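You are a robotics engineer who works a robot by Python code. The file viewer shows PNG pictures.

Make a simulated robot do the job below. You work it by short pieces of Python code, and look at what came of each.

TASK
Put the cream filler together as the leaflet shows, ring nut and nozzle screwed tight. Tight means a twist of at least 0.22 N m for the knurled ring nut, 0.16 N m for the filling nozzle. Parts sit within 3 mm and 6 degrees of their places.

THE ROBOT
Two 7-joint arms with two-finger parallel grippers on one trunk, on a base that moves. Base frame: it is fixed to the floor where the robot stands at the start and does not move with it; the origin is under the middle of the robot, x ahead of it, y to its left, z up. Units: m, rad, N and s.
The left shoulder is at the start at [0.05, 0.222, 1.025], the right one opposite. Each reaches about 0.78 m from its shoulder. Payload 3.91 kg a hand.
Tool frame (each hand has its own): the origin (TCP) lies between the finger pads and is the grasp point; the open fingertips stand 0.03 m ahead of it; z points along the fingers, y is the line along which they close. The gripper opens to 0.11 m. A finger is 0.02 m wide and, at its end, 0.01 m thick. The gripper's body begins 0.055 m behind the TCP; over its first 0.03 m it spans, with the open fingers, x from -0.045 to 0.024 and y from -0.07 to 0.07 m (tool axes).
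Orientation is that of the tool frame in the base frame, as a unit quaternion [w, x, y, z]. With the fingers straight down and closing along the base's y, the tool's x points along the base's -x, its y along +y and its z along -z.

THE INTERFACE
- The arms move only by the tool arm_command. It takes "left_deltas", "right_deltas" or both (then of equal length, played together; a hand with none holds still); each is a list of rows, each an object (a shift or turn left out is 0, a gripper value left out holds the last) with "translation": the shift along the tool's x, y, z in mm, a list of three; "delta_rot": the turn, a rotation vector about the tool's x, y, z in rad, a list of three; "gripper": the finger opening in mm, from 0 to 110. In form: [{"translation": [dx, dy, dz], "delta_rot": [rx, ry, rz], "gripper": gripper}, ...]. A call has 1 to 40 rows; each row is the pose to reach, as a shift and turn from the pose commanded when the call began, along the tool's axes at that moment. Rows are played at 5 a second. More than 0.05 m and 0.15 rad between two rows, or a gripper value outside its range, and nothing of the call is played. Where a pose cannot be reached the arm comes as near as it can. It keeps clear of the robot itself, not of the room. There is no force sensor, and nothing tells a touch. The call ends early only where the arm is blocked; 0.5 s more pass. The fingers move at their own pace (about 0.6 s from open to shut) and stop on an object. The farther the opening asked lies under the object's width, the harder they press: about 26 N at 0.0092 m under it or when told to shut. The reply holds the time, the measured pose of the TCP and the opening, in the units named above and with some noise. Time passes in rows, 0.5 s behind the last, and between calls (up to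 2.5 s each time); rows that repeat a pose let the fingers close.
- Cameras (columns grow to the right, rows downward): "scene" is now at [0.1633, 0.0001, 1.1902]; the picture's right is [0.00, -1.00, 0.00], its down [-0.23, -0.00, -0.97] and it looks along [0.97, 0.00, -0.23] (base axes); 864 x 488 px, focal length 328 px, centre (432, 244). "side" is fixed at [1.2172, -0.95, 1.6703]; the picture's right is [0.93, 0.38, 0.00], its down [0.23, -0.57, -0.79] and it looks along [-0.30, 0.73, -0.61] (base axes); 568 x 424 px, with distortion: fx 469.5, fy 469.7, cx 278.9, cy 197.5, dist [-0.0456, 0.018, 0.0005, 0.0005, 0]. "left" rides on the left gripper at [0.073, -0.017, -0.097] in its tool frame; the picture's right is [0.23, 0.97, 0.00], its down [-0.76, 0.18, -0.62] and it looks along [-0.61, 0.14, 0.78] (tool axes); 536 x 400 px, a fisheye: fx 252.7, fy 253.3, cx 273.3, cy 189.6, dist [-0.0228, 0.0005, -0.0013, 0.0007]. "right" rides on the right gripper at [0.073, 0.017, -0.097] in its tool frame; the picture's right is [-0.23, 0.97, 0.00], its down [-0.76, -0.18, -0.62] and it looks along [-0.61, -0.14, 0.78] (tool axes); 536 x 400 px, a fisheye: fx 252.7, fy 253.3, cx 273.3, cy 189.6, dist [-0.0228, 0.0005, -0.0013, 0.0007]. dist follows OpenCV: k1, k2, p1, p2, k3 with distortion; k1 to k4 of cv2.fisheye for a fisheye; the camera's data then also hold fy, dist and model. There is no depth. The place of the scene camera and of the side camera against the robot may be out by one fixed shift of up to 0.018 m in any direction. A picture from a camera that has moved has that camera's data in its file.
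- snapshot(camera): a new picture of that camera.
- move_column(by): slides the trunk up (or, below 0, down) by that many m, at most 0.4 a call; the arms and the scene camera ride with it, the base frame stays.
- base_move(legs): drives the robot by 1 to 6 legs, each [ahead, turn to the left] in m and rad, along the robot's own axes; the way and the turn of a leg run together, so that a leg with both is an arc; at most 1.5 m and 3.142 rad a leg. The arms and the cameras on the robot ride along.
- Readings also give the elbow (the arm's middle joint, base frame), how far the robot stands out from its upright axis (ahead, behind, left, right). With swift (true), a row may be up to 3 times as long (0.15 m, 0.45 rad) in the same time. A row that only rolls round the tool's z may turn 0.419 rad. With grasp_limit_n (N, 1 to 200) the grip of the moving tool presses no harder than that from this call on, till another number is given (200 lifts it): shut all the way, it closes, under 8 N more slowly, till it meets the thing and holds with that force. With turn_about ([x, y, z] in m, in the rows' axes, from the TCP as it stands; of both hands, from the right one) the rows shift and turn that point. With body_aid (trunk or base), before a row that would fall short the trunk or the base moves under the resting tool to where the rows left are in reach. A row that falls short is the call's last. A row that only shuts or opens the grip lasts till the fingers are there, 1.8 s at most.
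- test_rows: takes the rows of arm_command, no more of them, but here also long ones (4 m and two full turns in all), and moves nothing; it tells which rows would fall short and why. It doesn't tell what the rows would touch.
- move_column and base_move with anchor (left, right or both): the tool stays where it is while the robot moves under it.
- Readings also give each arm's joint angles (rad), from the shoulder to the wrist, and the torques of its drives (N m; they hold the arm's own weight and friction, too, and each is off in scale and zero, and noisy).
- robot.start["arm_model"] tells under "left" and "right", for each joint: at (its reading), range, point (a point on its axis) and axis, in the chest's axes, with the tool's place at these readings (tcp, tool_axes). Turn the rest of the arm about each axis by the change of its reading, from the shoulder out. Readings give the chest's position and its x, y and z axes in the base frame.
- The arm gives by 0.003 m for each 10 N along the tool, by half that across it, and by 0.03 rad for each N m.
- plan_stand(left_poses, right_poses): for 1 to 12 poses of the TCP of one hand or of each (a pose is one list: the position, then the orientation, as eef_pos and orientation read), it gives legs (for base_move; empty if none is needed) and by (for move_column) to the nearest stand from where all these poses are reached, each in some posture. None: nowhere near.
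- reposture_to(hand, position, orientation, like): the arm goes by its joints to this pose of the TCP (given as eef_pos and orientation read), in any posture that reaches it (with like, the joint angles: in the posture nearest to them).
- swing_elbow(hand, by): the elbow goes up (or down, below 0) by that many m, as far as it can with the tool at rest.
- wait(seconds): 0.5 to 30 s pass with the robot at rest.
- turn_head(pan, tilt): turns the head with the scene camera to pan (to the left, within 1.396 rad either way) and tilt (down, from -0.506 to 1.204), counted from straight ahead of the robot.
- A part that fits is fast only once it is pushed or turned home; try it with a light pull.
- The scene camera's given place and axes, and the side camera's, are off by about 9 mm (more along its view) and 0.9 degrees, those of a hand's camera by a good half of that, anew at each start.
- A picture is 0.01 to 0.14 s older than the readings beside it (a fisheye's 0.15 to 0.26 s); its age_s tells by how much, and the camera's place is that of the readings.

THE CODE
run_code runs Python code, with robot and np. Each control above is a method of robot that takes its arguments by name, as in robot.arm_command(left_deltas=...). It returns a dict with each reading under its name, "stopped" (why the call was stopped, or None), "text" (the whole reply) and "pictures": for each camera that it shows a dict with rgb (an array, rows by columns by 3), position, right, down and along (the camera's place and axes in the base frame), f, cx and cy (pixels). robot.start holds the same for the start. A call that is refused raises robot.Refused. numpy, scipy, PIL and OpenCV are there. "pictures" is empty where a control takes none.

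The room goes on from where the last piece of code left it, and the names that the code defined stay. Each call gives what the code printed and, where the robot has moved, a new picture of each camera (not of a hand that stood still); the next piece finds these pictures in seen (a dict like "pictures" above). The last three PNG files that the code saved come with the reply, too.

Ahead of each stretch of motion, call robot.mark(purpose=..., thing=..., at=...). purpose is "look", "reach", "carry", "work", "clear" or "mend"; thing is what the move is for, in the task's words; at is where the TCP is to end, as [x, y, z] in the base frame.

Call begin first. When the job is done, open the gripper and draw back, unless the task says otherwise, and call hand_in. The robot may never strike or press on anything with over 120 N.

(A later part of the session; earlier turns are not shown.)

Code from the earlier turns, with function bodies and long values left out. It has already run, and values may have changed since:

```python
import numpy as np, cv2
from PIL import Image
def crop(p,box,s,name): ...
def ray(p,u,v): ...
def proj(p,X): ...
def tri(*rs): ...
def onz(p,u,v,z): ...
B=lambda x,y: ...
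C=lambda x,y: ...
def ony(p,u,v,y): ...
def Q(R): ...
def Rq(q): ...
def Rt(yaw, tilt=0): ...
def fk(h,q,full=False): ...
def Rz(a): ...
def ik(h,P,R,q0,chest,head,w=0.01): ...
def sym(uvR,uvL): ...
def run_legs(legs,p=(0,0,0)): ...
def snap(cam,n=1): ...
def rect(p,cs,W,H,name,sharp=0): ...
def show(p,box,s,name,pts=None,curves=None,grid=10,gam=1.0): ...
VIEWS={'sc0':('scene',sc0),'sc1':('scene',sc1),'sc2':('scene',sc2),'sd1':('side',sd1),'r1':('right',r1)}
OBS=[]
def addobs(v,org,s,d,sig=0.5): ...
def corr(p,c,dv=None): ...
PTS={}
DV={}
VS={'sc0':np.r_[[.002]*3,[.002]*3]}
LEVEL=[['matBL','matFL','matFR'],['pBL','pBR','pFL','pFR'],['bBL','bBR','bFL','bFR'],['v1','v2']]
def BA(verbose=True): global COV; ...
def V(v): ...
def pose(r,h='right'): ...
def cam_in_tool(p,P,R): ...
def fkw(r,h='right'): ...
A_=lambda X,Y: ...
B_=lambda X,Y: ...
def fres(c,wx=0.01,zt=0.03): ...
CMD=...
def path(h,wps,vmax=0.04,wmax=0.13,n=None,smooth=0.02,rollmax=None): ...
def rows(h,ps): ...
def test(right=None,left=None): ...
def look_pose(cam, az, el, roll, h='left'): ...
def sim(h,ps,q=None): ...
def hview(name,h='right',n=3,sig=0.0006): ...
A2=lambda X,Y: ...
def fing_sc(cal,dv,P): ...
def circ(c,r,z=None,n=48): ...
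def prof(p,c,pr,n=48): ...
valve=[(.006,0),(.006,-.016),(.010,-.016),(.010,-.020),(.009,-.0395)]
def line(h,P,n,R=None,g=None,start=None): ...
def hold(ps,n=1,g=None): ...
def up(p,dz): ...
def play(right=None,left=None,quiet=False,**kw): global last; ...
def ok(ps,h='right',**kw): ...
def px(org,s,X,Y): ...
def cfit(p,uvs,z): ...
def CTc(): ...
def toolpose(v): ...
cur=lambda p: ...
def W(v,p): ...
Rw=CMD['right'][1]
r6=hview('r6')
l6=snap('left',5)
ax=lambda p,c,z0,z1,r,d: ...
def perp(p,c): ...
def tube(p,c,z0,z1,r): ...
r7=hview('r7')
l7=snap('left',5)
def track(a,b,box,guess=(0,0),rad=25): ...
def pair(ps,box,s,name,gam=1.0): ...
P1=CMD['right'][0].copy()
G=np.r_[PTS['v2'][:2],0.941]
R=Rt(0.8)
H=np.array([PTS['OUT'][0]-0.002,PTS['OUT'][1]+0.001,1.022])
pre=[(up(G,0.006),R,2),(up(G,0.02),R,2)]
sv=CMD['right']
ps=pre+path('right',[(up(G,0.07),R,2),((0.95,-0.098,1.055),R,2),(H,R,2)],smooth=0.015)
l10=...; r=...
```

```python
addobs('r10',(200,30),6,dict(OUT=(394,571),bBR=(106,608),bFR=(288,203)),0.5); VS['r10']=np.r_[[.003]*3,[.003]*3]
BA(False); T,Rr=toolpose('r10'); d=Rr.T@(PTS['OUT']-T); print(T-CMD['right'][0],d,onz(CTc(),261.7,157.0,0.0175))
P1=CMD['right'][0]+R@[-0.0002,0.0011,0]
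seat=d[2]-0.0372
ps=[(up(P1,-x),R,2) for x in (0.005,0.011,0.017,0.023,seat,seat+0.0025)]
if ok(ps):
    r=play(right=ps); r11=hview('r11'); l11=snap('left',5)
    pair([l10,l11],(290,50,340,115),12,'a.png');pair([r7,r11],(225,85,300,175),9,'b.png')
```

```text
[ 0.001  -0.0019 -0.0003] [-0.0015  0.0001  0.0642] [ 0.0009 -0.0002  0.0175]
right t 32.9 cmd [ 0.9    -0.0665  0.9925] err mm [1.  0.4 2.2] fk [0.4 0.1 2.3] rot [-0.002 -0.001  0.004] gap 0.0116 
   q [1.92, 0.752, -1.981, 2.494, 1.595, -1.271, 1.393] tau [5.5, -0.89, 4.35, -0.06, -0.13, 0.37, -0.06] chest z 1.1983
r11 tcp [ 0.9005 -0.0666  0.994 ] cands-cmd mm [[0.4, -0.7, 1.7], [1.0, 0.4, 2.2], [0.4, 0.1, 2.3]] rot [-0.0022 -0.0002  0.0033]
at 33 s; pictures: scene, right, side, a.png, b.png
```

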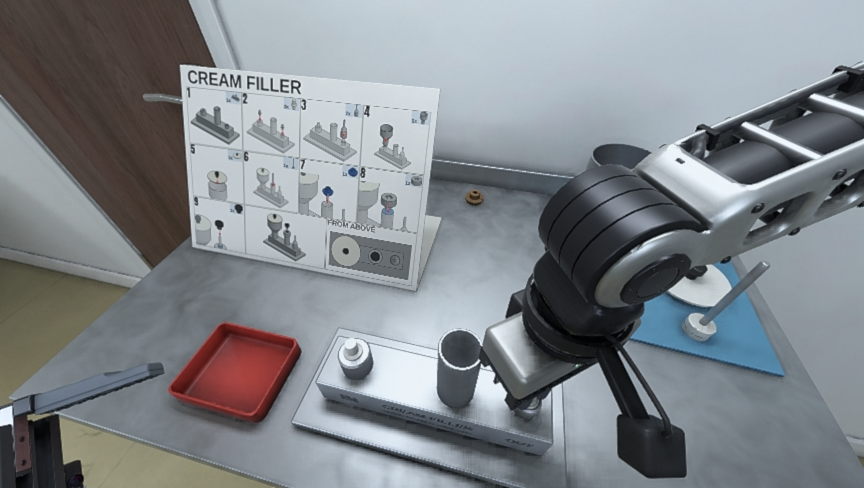

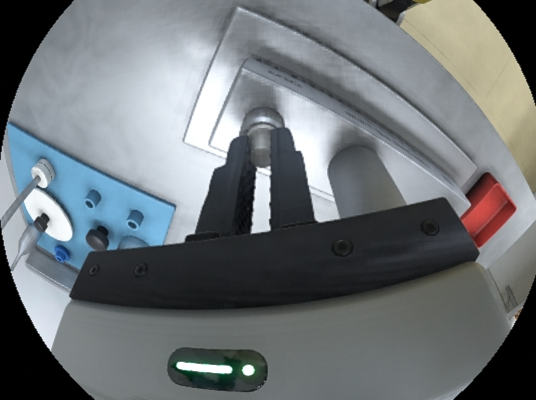

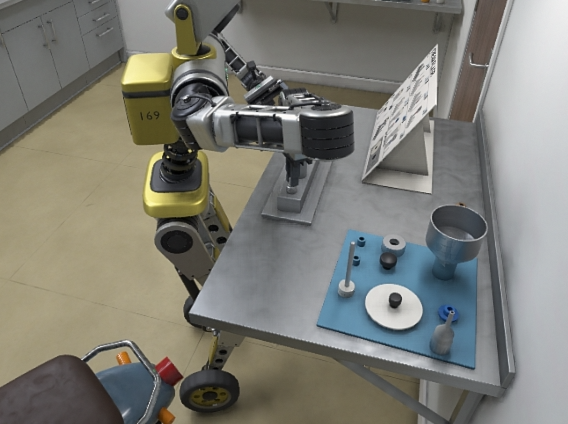

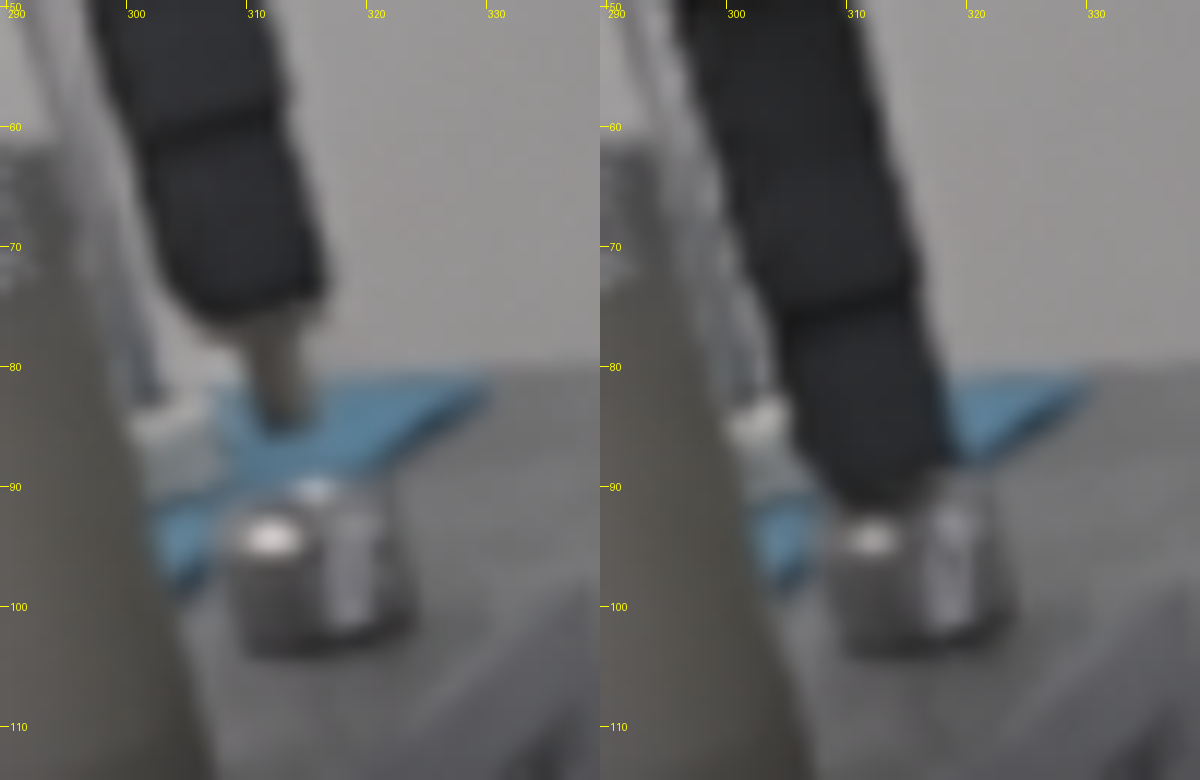

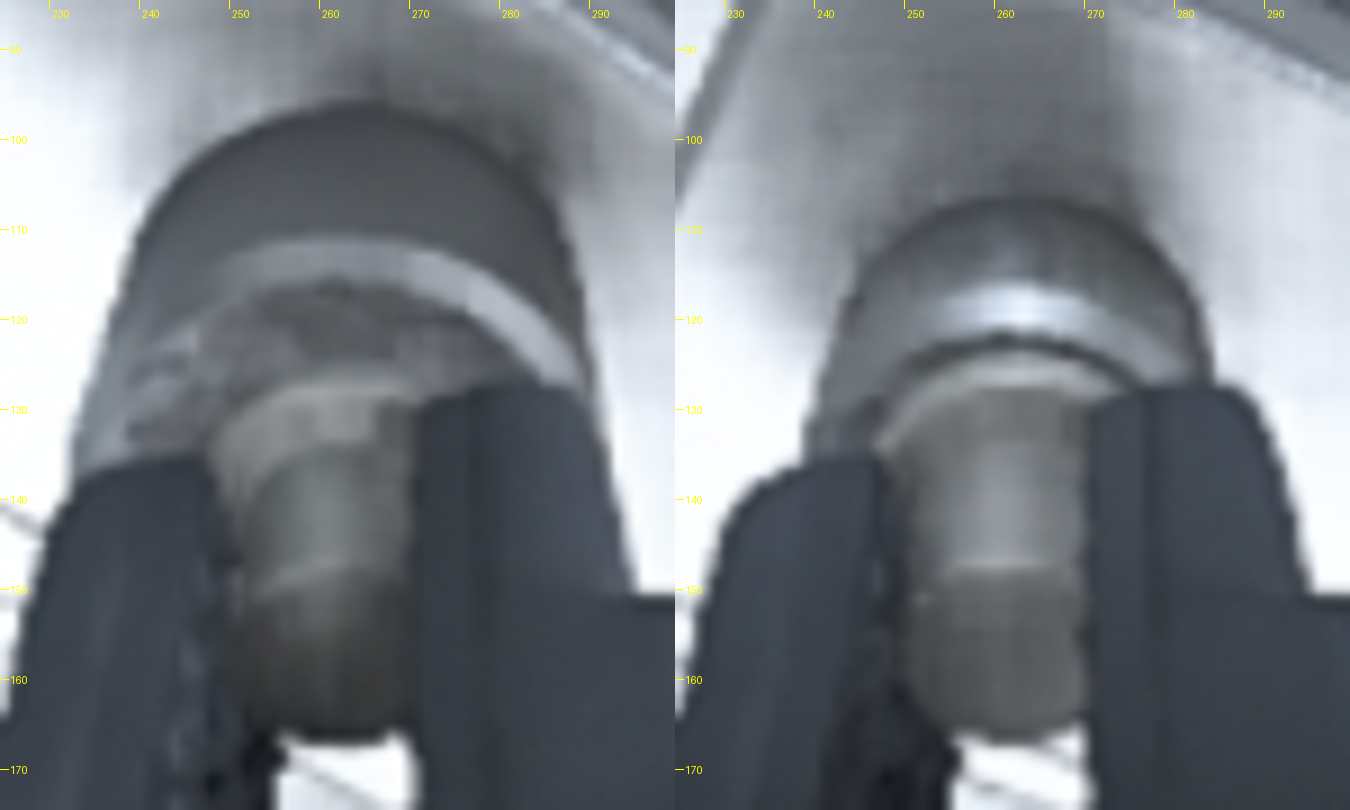

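```python
MZ=0.885
nz=np.r_[PTS['noz'][:2],MZ]
nozp=[(.019,0),(.019,.02),(.019,.045),(.005,.066),(.004,.106)]
show(V('sc2'),(690,192,765,262),12,'a.png',curves=prof(V('sc2'),nz,nozp))
show(V('sd1'),(415,295,470,362),12,'b.png',curves=prof(V('sd1'),nz,nozp))
show(V('r8'),(5,195,90,300),9,'c.png',curves=prof(V('r8'),nz,nozp))
```

```text
at 33 s; pictures: a.png, b.png, c.png
```

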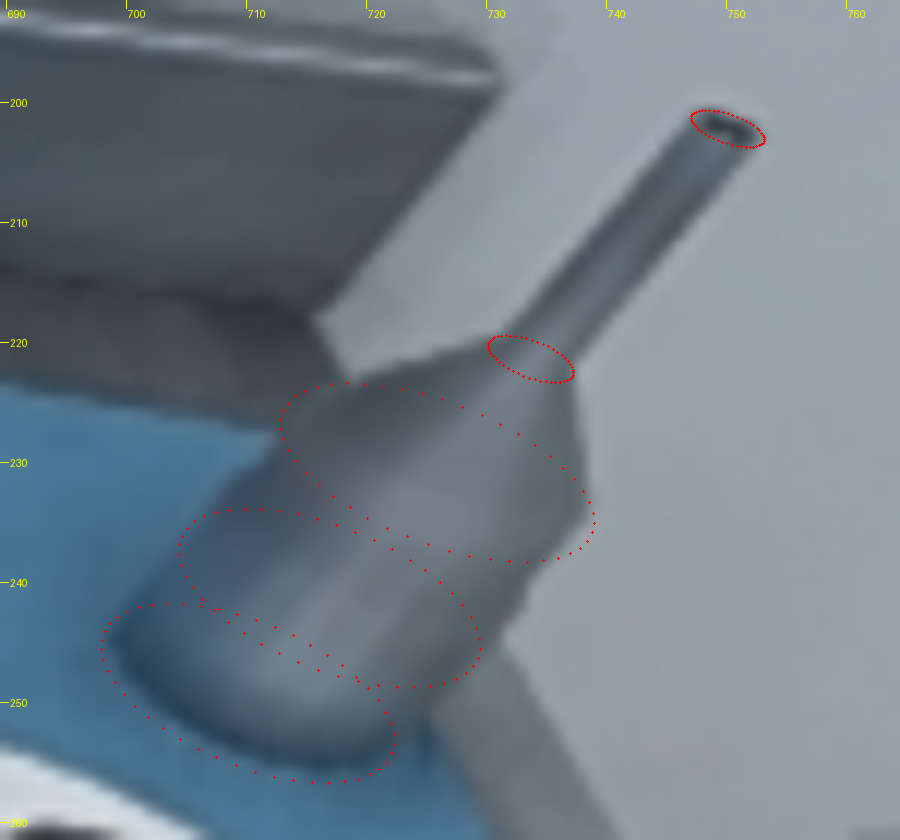

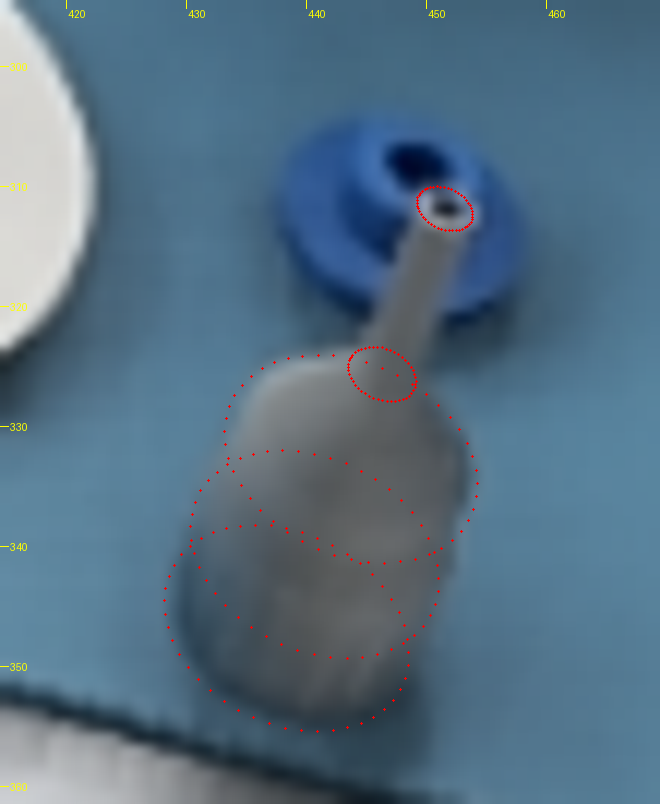

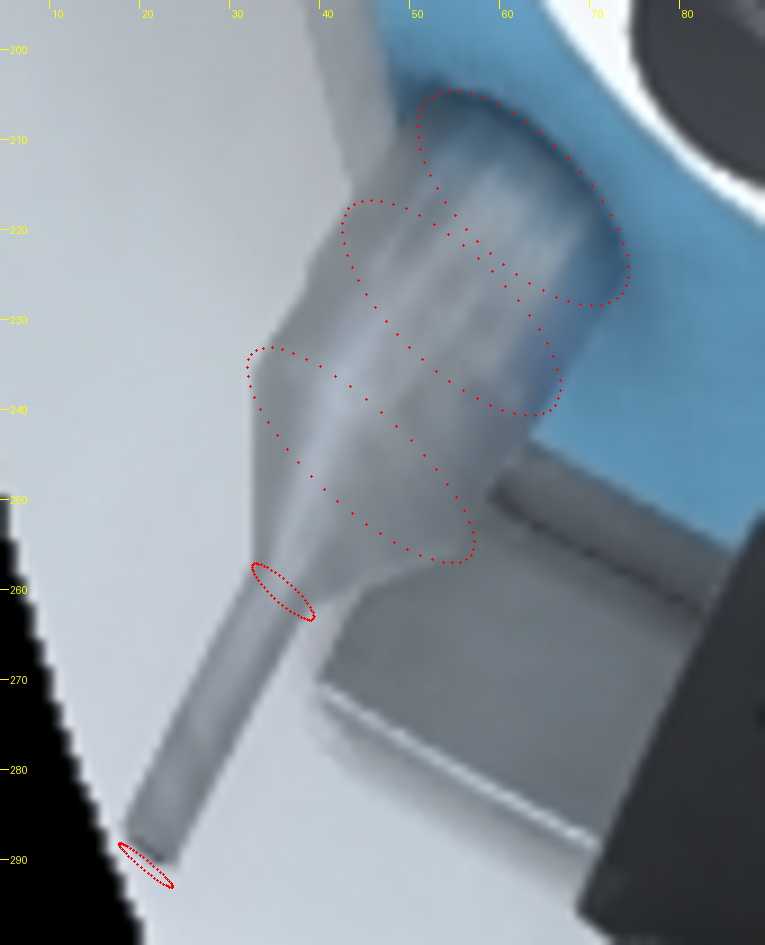

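```python
P1=CMD['right'][0].copy(); R=CMD['right'][1]
H=np.r_[nz[:2],1.03]
sv=CMD['right']; CMD['right']=[up(P1,0.002),R,28]
ps=path('right',[(up(P1,0.085),R,34),((1.10,-0.21,1.13),Rt(1.45),50),((1.295,-0.335,1.10),Rt(2.0),58),(H,Rt(2.0),58)],smooth=0.015); CMD['right']=sv
ps=[(up(P1,0.002),R,2),(up(P1,0.002),R,28)]+ps
print(np.array([p[0] for p in ps]))
if ok(ps) and ok(ps+[(up(H,-.045),Rt(2.0),58),(up(H,-.09),Rt(2.0),58)]):
    robot.mark(purpose="clear",thing="second valve",at=[P1[0],P1[1],1.07])
    r=play(right=ps[:2],quiet=True)
    robot.mark(purpose="reach",thing="filling nozzle",at=[H[0],H[1],0.941])
    r=play(right=ps[2:])
    r12=hview('r12'); l12=snap('left',5)
    show(V('r12'),(190,50,470,230),5,'a.png',pts=proj(V('r12'),[PTS[k] for k in PTS]),curves=prof(V('r12'),nz,nozp)); show(l12,(290,60,340,115),12,'b.png')
```

```text
[[ 0.9    -0.0665  0.9945]
 [ 0.9    -0.0665  0.9945]
 [ 0.9    -0.0665  1.0075]
 [ 0.9001 -0.0665  1.0431]
 [ 0.9068 -0.0714  1.0753]
 [ 0.9346 -0.0913  1.0866]
 [ 0.9655 -0.1135  1.0947]
 [ 0.9965 -0.1357  1.1028]
 [ 1.0274 -0.1579  1.1109]
 [ 1.0583 -0.1801  1.1191]
 [ 1.0893 -0.2023  1.1267]
 [ 1.1212 -0.2236  1.1266]
 [ 1.1537 -0.2444  1.1217]
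 [ 1.1862 -0.2653  1.1167]
 [ 1.2187 -0.2861  1.1117]
 [ 1.2513 -0.307   1.1067]
 [ 1.2829 -0.3273  1.1005]
 [ 1.3016 -0.3399  1.0757]
 [ 1.3111 -0.3471  1.0423]
 [ 1.3145 -0.3496  1.03  ]]
right t 37.8 cmd [ 1.3145 -0.3496  1.03  ] err mm [-0.7 -0.7  0.4] fk [-0.4 -0.   0.2] rot [ 0.002  0.006 -0.002] gap 0.0581 
   q [1.751, 1.033, -1.864, 0.695, 1.738, -1.557, -1.843] tau [9.64, -1.23, 4.64, -0.08, -0.12, 0.06, -0.03] chest z 1.1973
r12 tcp [ 1.3144 -0.3501  1.0301] cands-cmd mm [[0.4, -1.4, -0.3], [-0.7, -0.7, 0.4], [-0.4, -0.0, 0.2]] rot [-0.0008  0.0059 -0.0015]
at 38 s; pictures: scene, right, side, a.png, b.png
```

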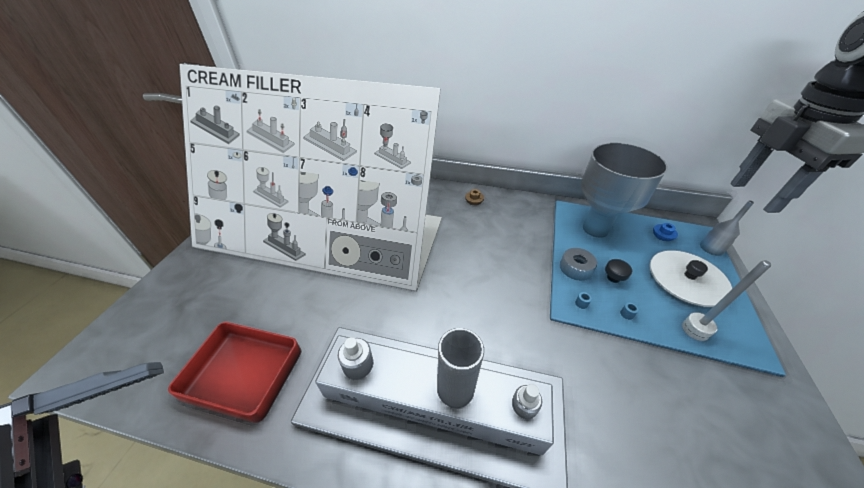

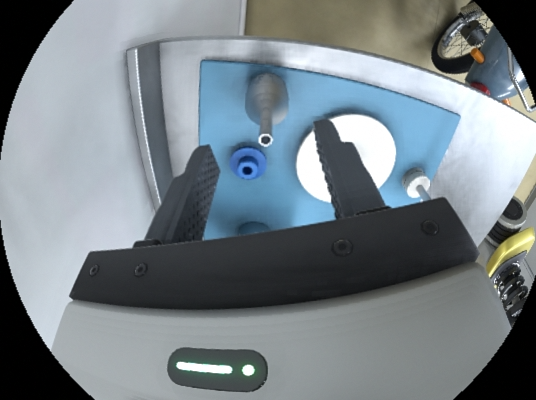

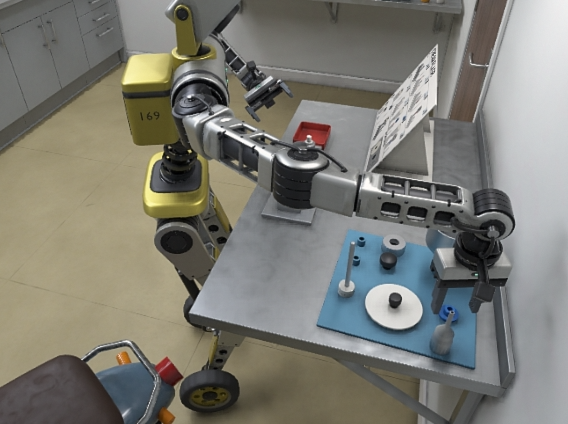

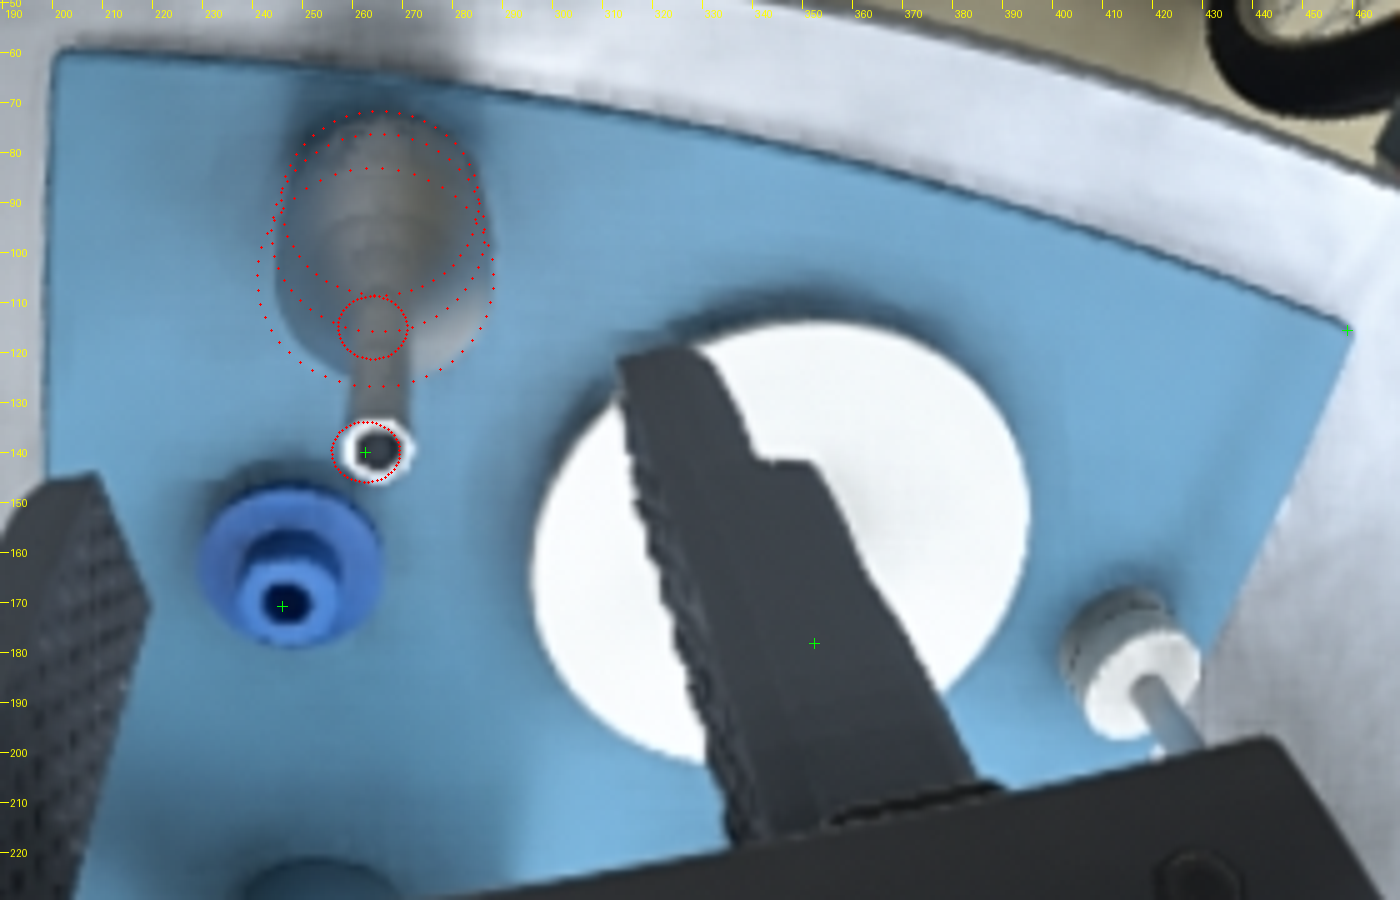

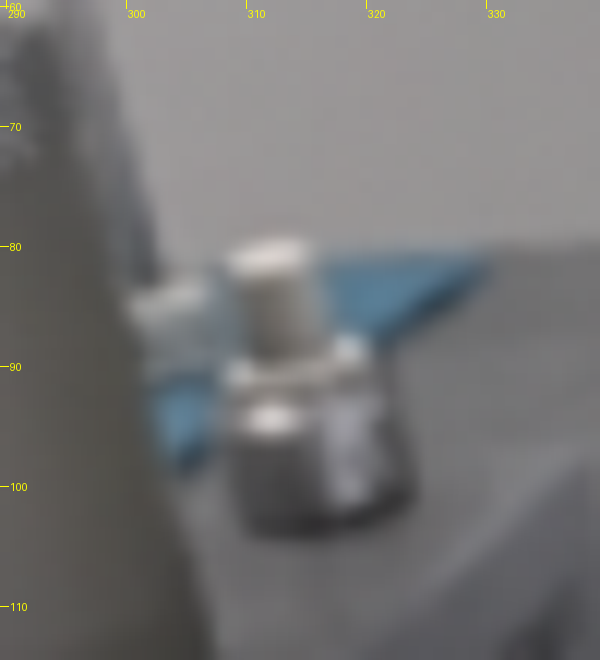

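```python
addobs('r12',(190,50),5,dict(noz=(377,451),blue=(287,604),matFR=(1353,331),matBR=(56,50)),0.4); addobs('sd1',(250,110),5,dict(matBR=(1124,1291)))
LEVEL[0].append('matBR'); VS['r12']=np.r_[[.003]*3,[.003]*3]
BA(False); T,Rr=toolpose('r12'); print(T-CMD['right'][0],Rr[:,2],PTS['noz'],PTS['blue'],PTS['matBR'],Rr.T@(PTS['noz']-T))
def corr_of(v): 
    T,Rr=toolpose(v); return T-VIEWS[v][1]['cmd']
R=Rt(2.0); G=np.r_[PTS['noz'][:2],PTS['noz'][2]-0.049]-corr_of('r12'); print(G)
ps=[(up(G,dz),R,58) for dz in (0.07,0.04,0.015,0.003,0)]
if ok(ps):
    r=play(right=ps); r13=hview('r13')
    nz=np.r_[PTS['noz'][:2],MZ]; nozp=[(.018,0),(.018,.044),(.0045,.066)]
    DV['r13']=DV['r12']
    show(V('r13'),(190,80,340,240),6,'a.png',curves=prof(V('r13'),nz,nozp))
```

```text
[ 0.0008  0.0002 -0.0002] [-0.0054 -0.0003 -1.    ] [ 1.3144 -0.3496  0.9911] [ 1.3196 -0.2708  0.9104] [ 1.3822 -0.3707  0.8842] [-0.0002  0.0008  0.0386]
[ 1.3135 -0.3498  0.9424]
right t 39.1 cmd [ 1.3135 -0.3498  0.9424] err mm [-0.1 -0.1 -0.5] fk [ 0.1 -0.3 -0.7] rot [ 0.002  0.006 -0.002] gap 0.0581 
   q [1.541, 1.014, -1.871, 0.665, 1.822, -1.363, -1.862] tau [9.46, 0.5, 4.92, -0.75, -0.01, 0.08, -0.06] chest z 1.1982
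r13 tcp [ 1.3136 -0.3499  0.9418] cands-cmd mm [[0.3, -0.1, -1.0], [-0.1, -0.1, -0.5], [0.1, -0.3, -0.7]] rot [ 0.0009  0.0054 -0.0014]
at 39 s; pictures: scene, right, side, a.png
```

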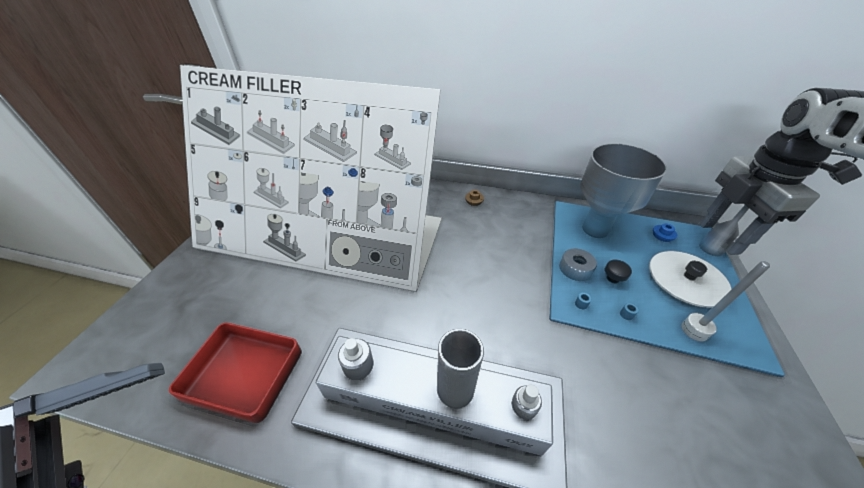

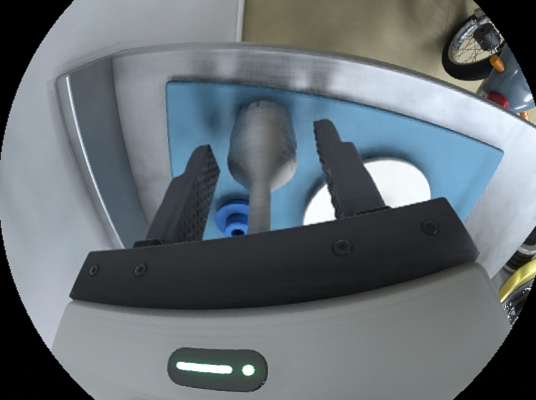

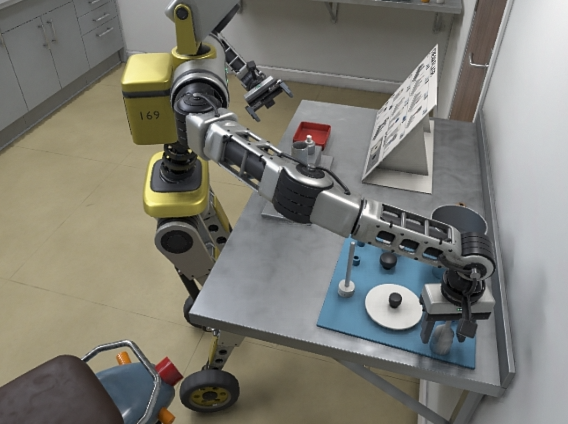

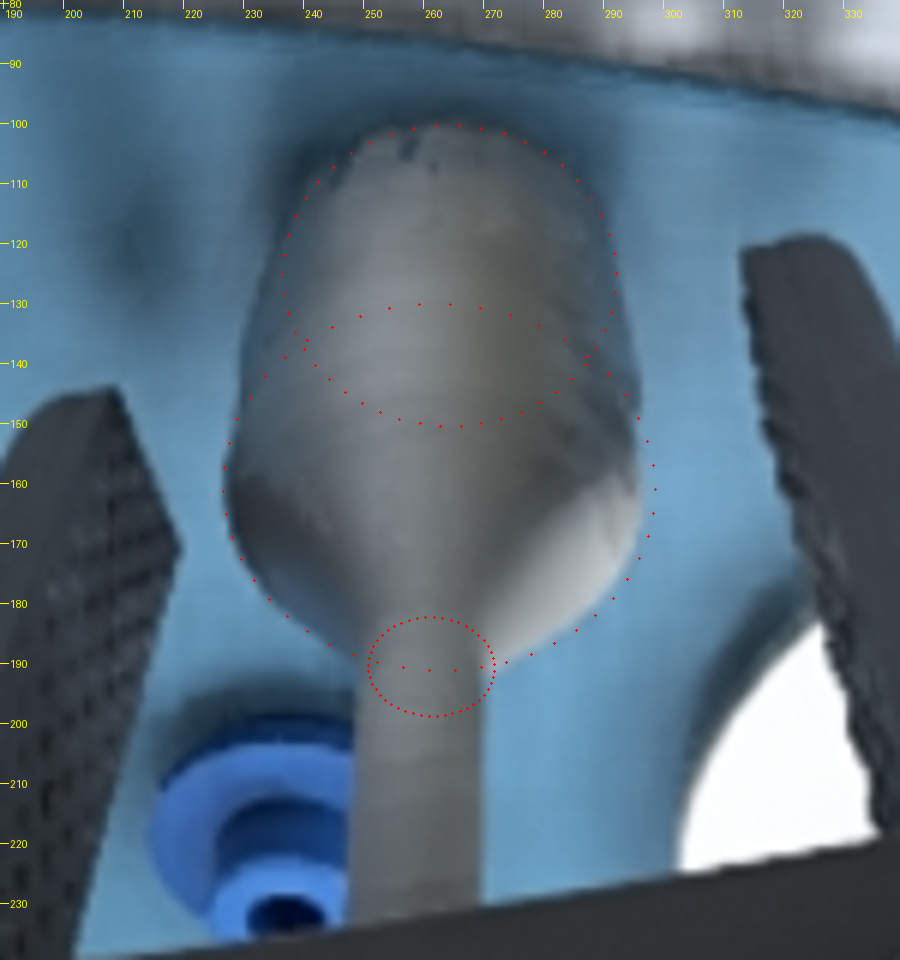

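```python
r=play(right=hold((G,R,20),2)); r14=hview('r14'); DV['r14']=DV['r12']
H=np.array([0.9005,-0.0668,1.05])
sv=CMD['right']; CMD['right']=[up(G,0.008),R,20]
ps=[(up(G,0.008),R,20)]+path('right',[(up(G,0.05),Rt(2.05),20),((1.26,-0.31,1.125),Rt(2.5),20),((1.10,-0.20,1.135),Rt(3.4),20),((0.925,-0.082,1.11),Rt(4.4),20),(H,Rt(4.6),20)],wmax=0.14,smooth=0.015); CMD['right']=sv
robot.mark(purpose="carry",thing="filling nozzle to the OUT port",at=[H[0],H[1],1.005])
if ok(ps) and 0.03<r['right_finger_gap']<0.042:
    r=play(right=ps)
    r15=hview('r15'); l15=snap('left',5); sc15=snap('scene',3); sd15=snap('side',4)
    c=PTS['OUT']
    show(V('r15'),(130,20,400,200),5,'a.png',pts=proj(V('r15'),[PTS[k] for k in PTS]))
    show(W('l2',l15),(280,45,340,115),13,'b.png',curves=tube(V('l2'),c,c[2]+.02,c[2]+.07,.018)+tube(V('l2'),c,c[2]-.02,c[2],.0135))
    show(W('sc2',sc15),(490,340,580,425),11,'c.png',curves=tube(V('sc2'),c,c[2],c[2]+.06,.018))
```

```text
right t 39.9 cmd [ 1.3135 -0.3498  0.9424] err mm [-0.  -0.1 -0.4] fk [ 0.1 -0.3 -0.7] rot [ 0.002  0.006 -0.002] gap 0.0371 
   q [1.541, 1.014, -1.871, 0.665, 1.822, -1.363, -1.862] tau [9.39, 0.35, 4.7, -0.75, 0.05, 0.03, -0.06] chest z 1.1982
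r14 tcp [ 1.3136 -0.3499  0.9419] cands-cmd mm [[0.4, -0.1, -0.8], [-0.0, -0.1, -0.4], [0.1, -0.3, -0.7]] rot [ 0.0009  0.0053 -0.0014]
right t 45.0 cmd [ 0.9005 -0.0668  1.05  ] err mm [-1.   0.3  1.3] fk [-0.5 -0.8  1.1] rot [-0.002 -0.004 -0.001] gap 0.0371 
   q [1.918, 0.803, -1.724, 2.484, 1.798, -1.445, -2.442] tau [6.56, -0.14, 5.79, -0.46, -0.07, 0.14, -0.01] chest z 1.2009
r15 tcp [ 0.8997 -0.0672  1.051 ] cands-cmd mm [[-1.5, -1.0, 1.7], [-1.0, 0.3, 1.3], [-0.5, -0.8, 1.1]] rot [-0.0034 -0.0024  0.0004]
at 45 s; pictures: scene, right, side, a.png, b.png, c.png
```

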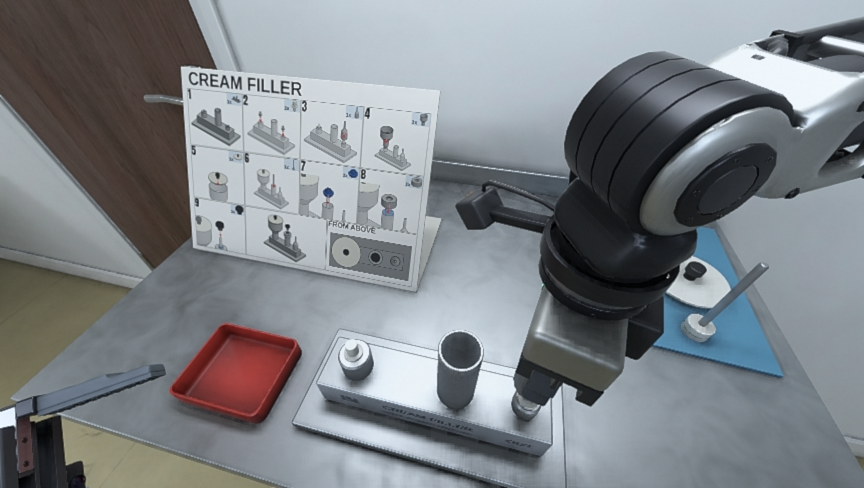

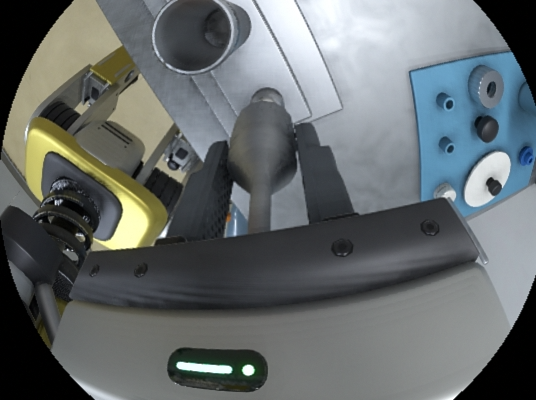

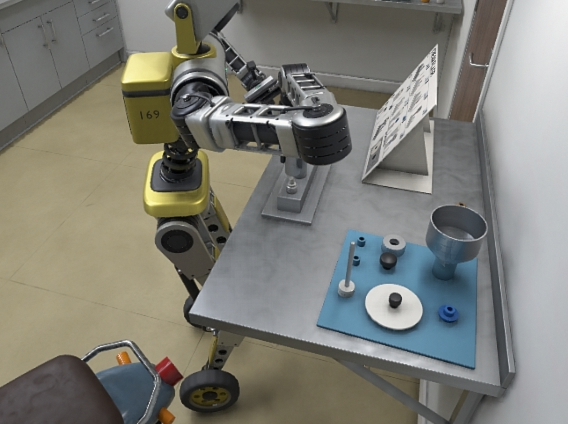

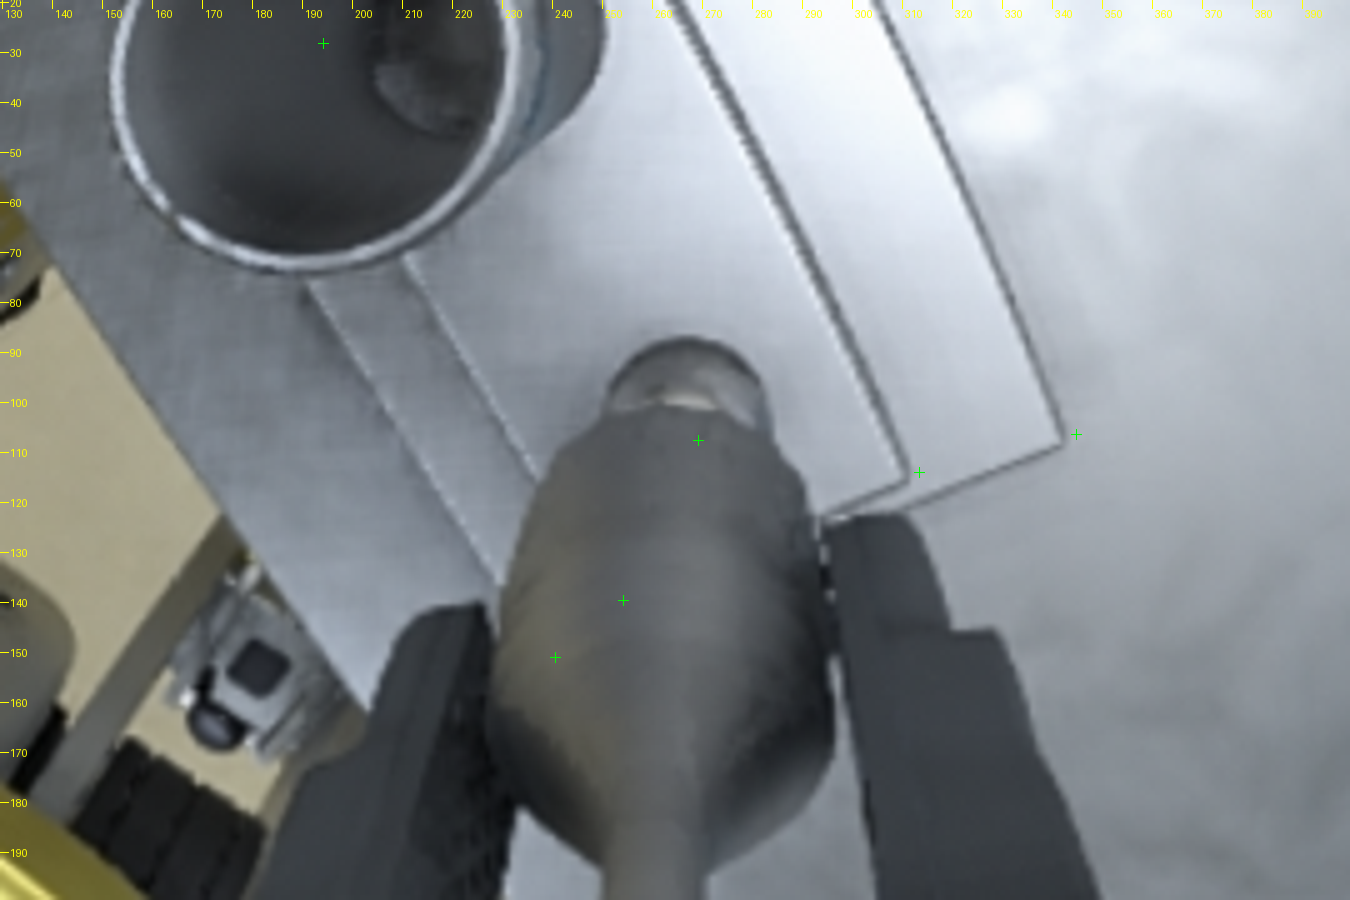

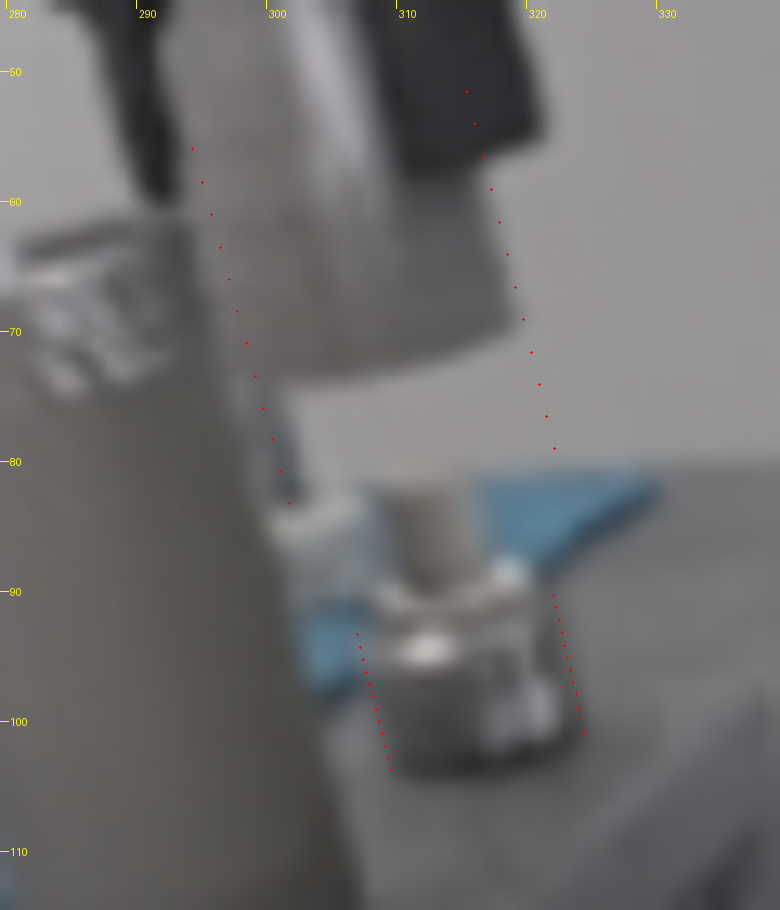

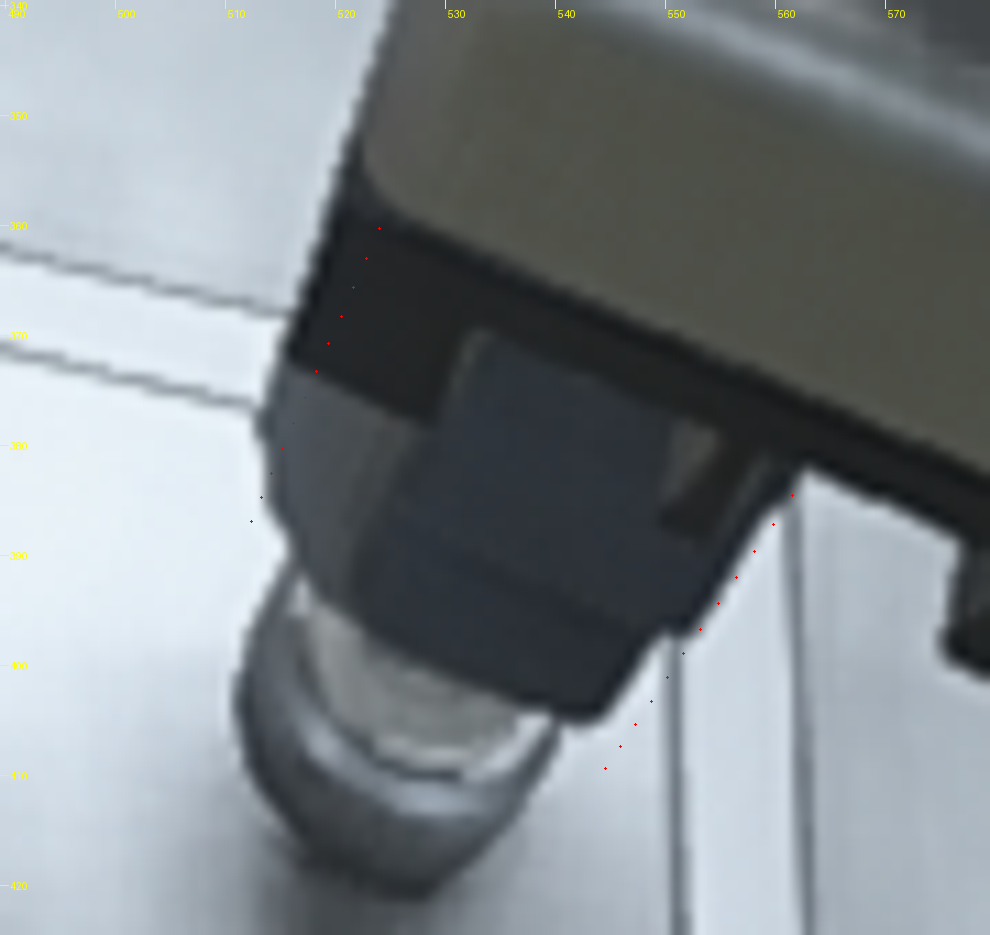

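```python
addobs('r15',(130,20),5,dict(bBR=(909,482),pBR=(1065,445)),0.4)
c,rr,e=cfit(V('r15'),[px((130,20),5,*q) for q in [(124,80),(150,175),(220,238),(310,257),(410,228),(480,160),(506,60),(137,10)]],PTS['bar'][2]);print(c,rr,e)
OBS.append(('r15','bar',proj(V('r15'),c)[0],0.7))
VS['r15']=np.r_[[.003]*3,[.003]*3]
show(V('r15'),(400,45,536,215),7,'a.png',pts=proj(V('r15'),[PTS[k] for k in PTS]))
BA(False); T,Rr=toolpose('r15'); print(corr_of('r15'),Rr[:,2],'OUT in tool',Rr.T@(PTS['OUT']-T))
def tcirc(x,y,z,r,n=48): return proj(CTc(),circ([x,y,z],r,n=n))
show(r15,(215,75,315,240),7,'b.png',gam=0.8,curves=[tcirc(0,0,z,r) for z,r in [(.057,.018),(.013,.0175),(-.009,.0045),(-.03,.0042)]]+[proj(V('r15'),circ(PTS['OUT'],.0135,z)) for z in (.9373,.9555)])
show(r13,(215,75,315,240),7,'c.png',gam=0.8,curves=[tcirc(0,0,z,r) for z,r in [(.057,.018),(.013,.0175),(-.009,.0045),(-.03,.0042)]])
```

```text
[0.8915 0.0044 1.0273] 0.01866009875603804 [-0.     -0.     -0.0001 -0.0001  0.0001  0.0002 -0.0002  0.0001]
[0.0015 0.0011 0.0014] [ 0.0029 -0.0031 -1.    ] OUT in tool [-0.0023  0.0005  0.0938]
at 45 s; pictures: a.png, b.png, c.png
```

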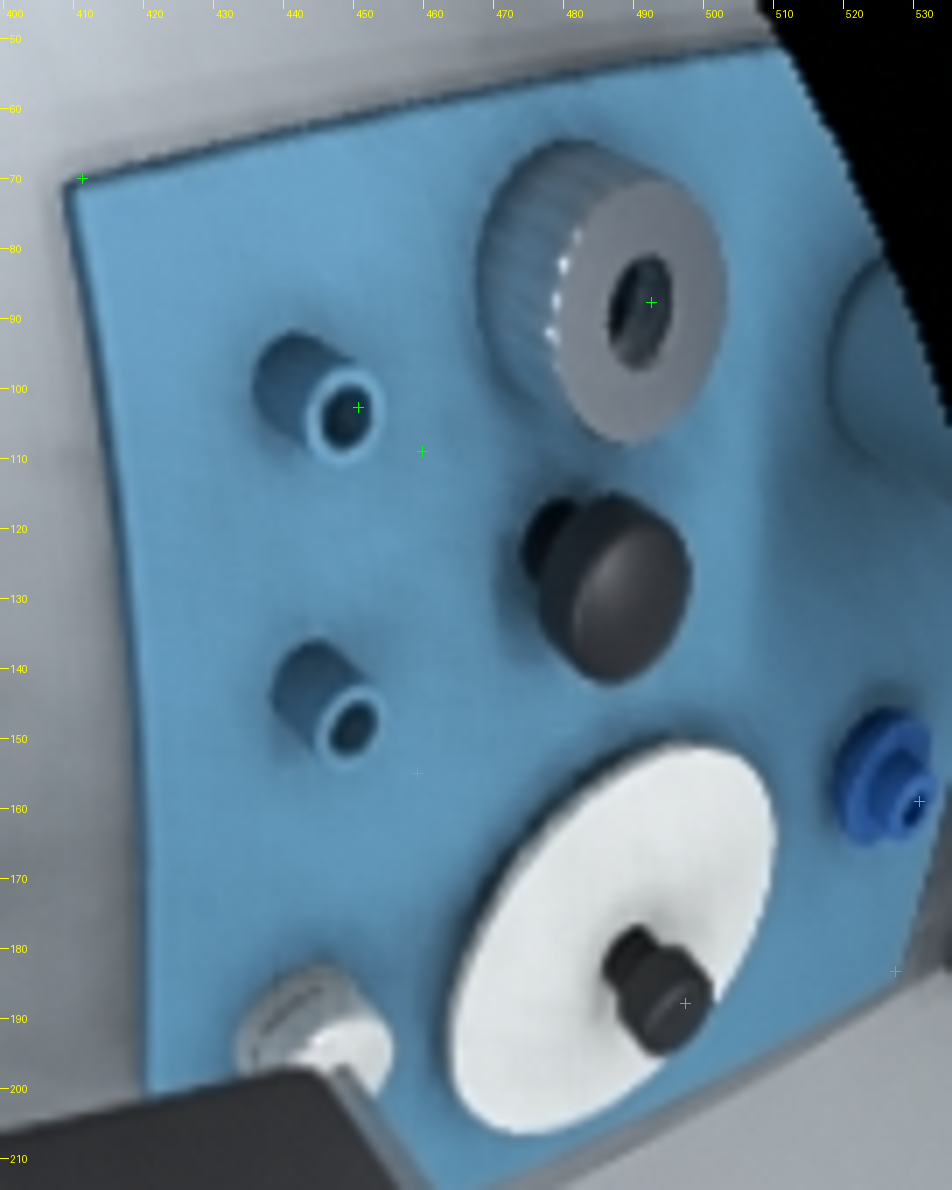

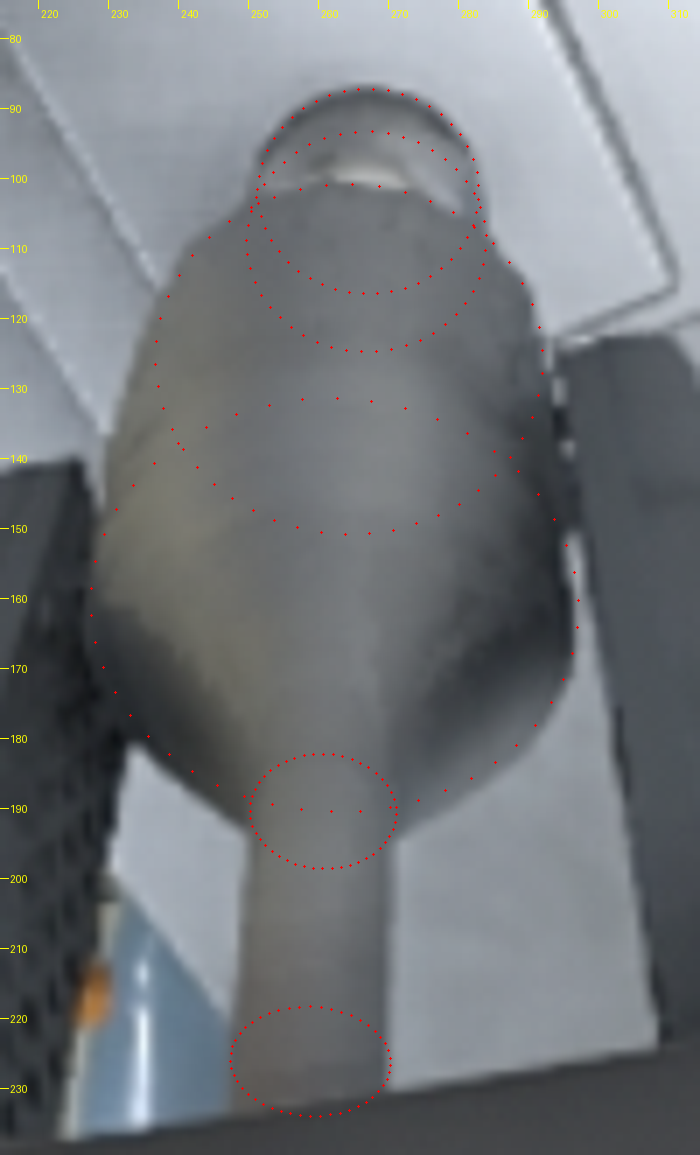

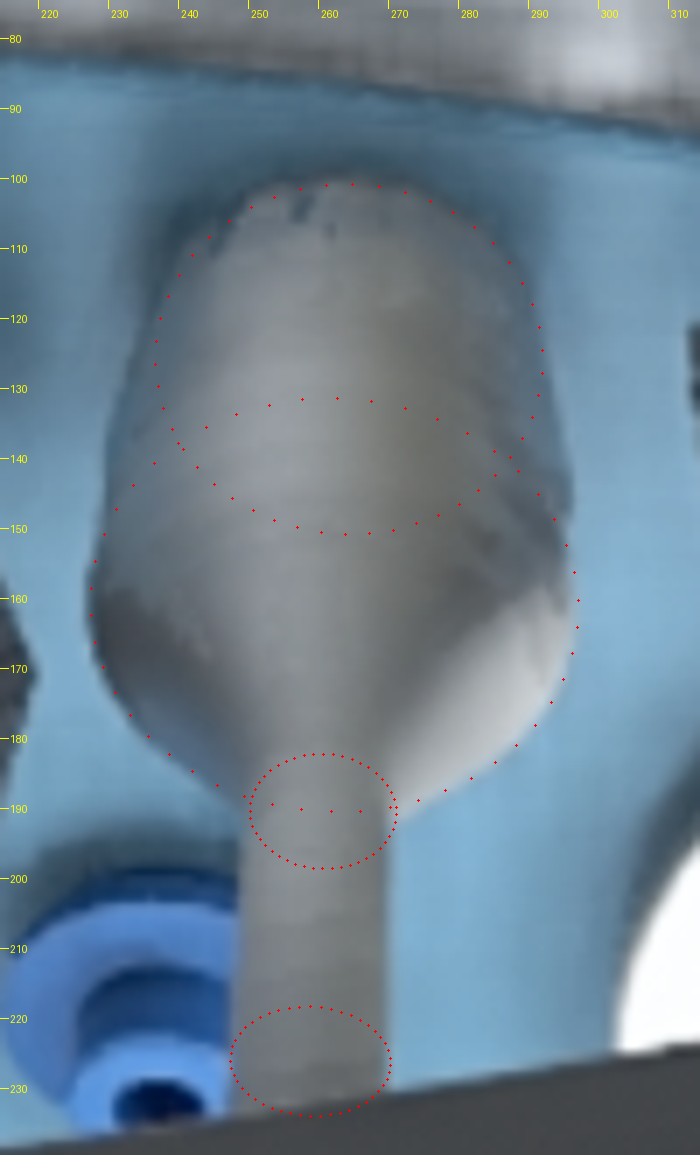

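```python
addobs('r15',(400,45),7,dict(matFL=(72,188),st1=(346,417),nut=(640,311),blue=(911,808)),0.5)
BA(False); T,Rr=toolpose('r15'); nb=T+Rr@[0,0,0.057]; d=PTS['OUT']-nb; print(corr_of('r15'),DV['r15'],'to go',d)
R=CMD['right'][1]; P1=CMD['right'][0]+[d[0],d[1],0]; print(P1)
ps=[(up(P1,z),R,20) for z in (-0.006,-0.016,-0.026,d[2]+0.004,d[2]-0.001)]
r=play(right=ps); r16=hview('r16'); l16=snap('left',5); sd16=snap('side',4)
c=PTS['OUT']
show(W('l2',l16),(285,55,340,115),13,'a.png',curves=tube(V('l2'),c,c[2],c[2]+.04,.018)+tube(V('l2'),c,c[2]-.02,c[2],.0135))
show(r16,(215,75,315,200),7,'b.png',gam=0.8)
show(W('sd1',sd16),(270,155,315,205),14,'c.png',curves=tube(V('sd1'),c,c[2],c[2]+.04,.018)+tube(V('sd1'),c,c[2]-.02,c[2],.0135))
```

```text
[0.0014 0.0011 0.0014] [-0.0001 -0.0006  0.0002  0.0021  0.0015  0.0004] to go [ 0.0004 -0.0024 -0.0368]
[ 0.9009 -0.0692  1.05  ]
right t 46.4 cmd [ 0.9009 -0.0692  1.0122] err mm [-0.2 -0.8  0.1] fk [-0.6 -1.2  0.6] rot [-0.001 -0.001 -0.001] gap 0.0371 
   q [1.82, 0.803, -1.808, 2.505, 1.63, -1.401, -2.412] tau [6.68, -0.44, 5.75, 0.28, -0.06, 0.09, -0.03] chest z 1.2009
r16 tcp [ 0.9007 -0.0701  1.0125] cands-cmd mm [[-0.0, -1.5, 0.7], [-0.2, -0.8, 0.1], [-0.6, -1.2, 0.6]] rot [-0.0037  0.0005 -0.0015]
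at 46 s; pictures: scene, right, side, a.png, b.png, c.png
```

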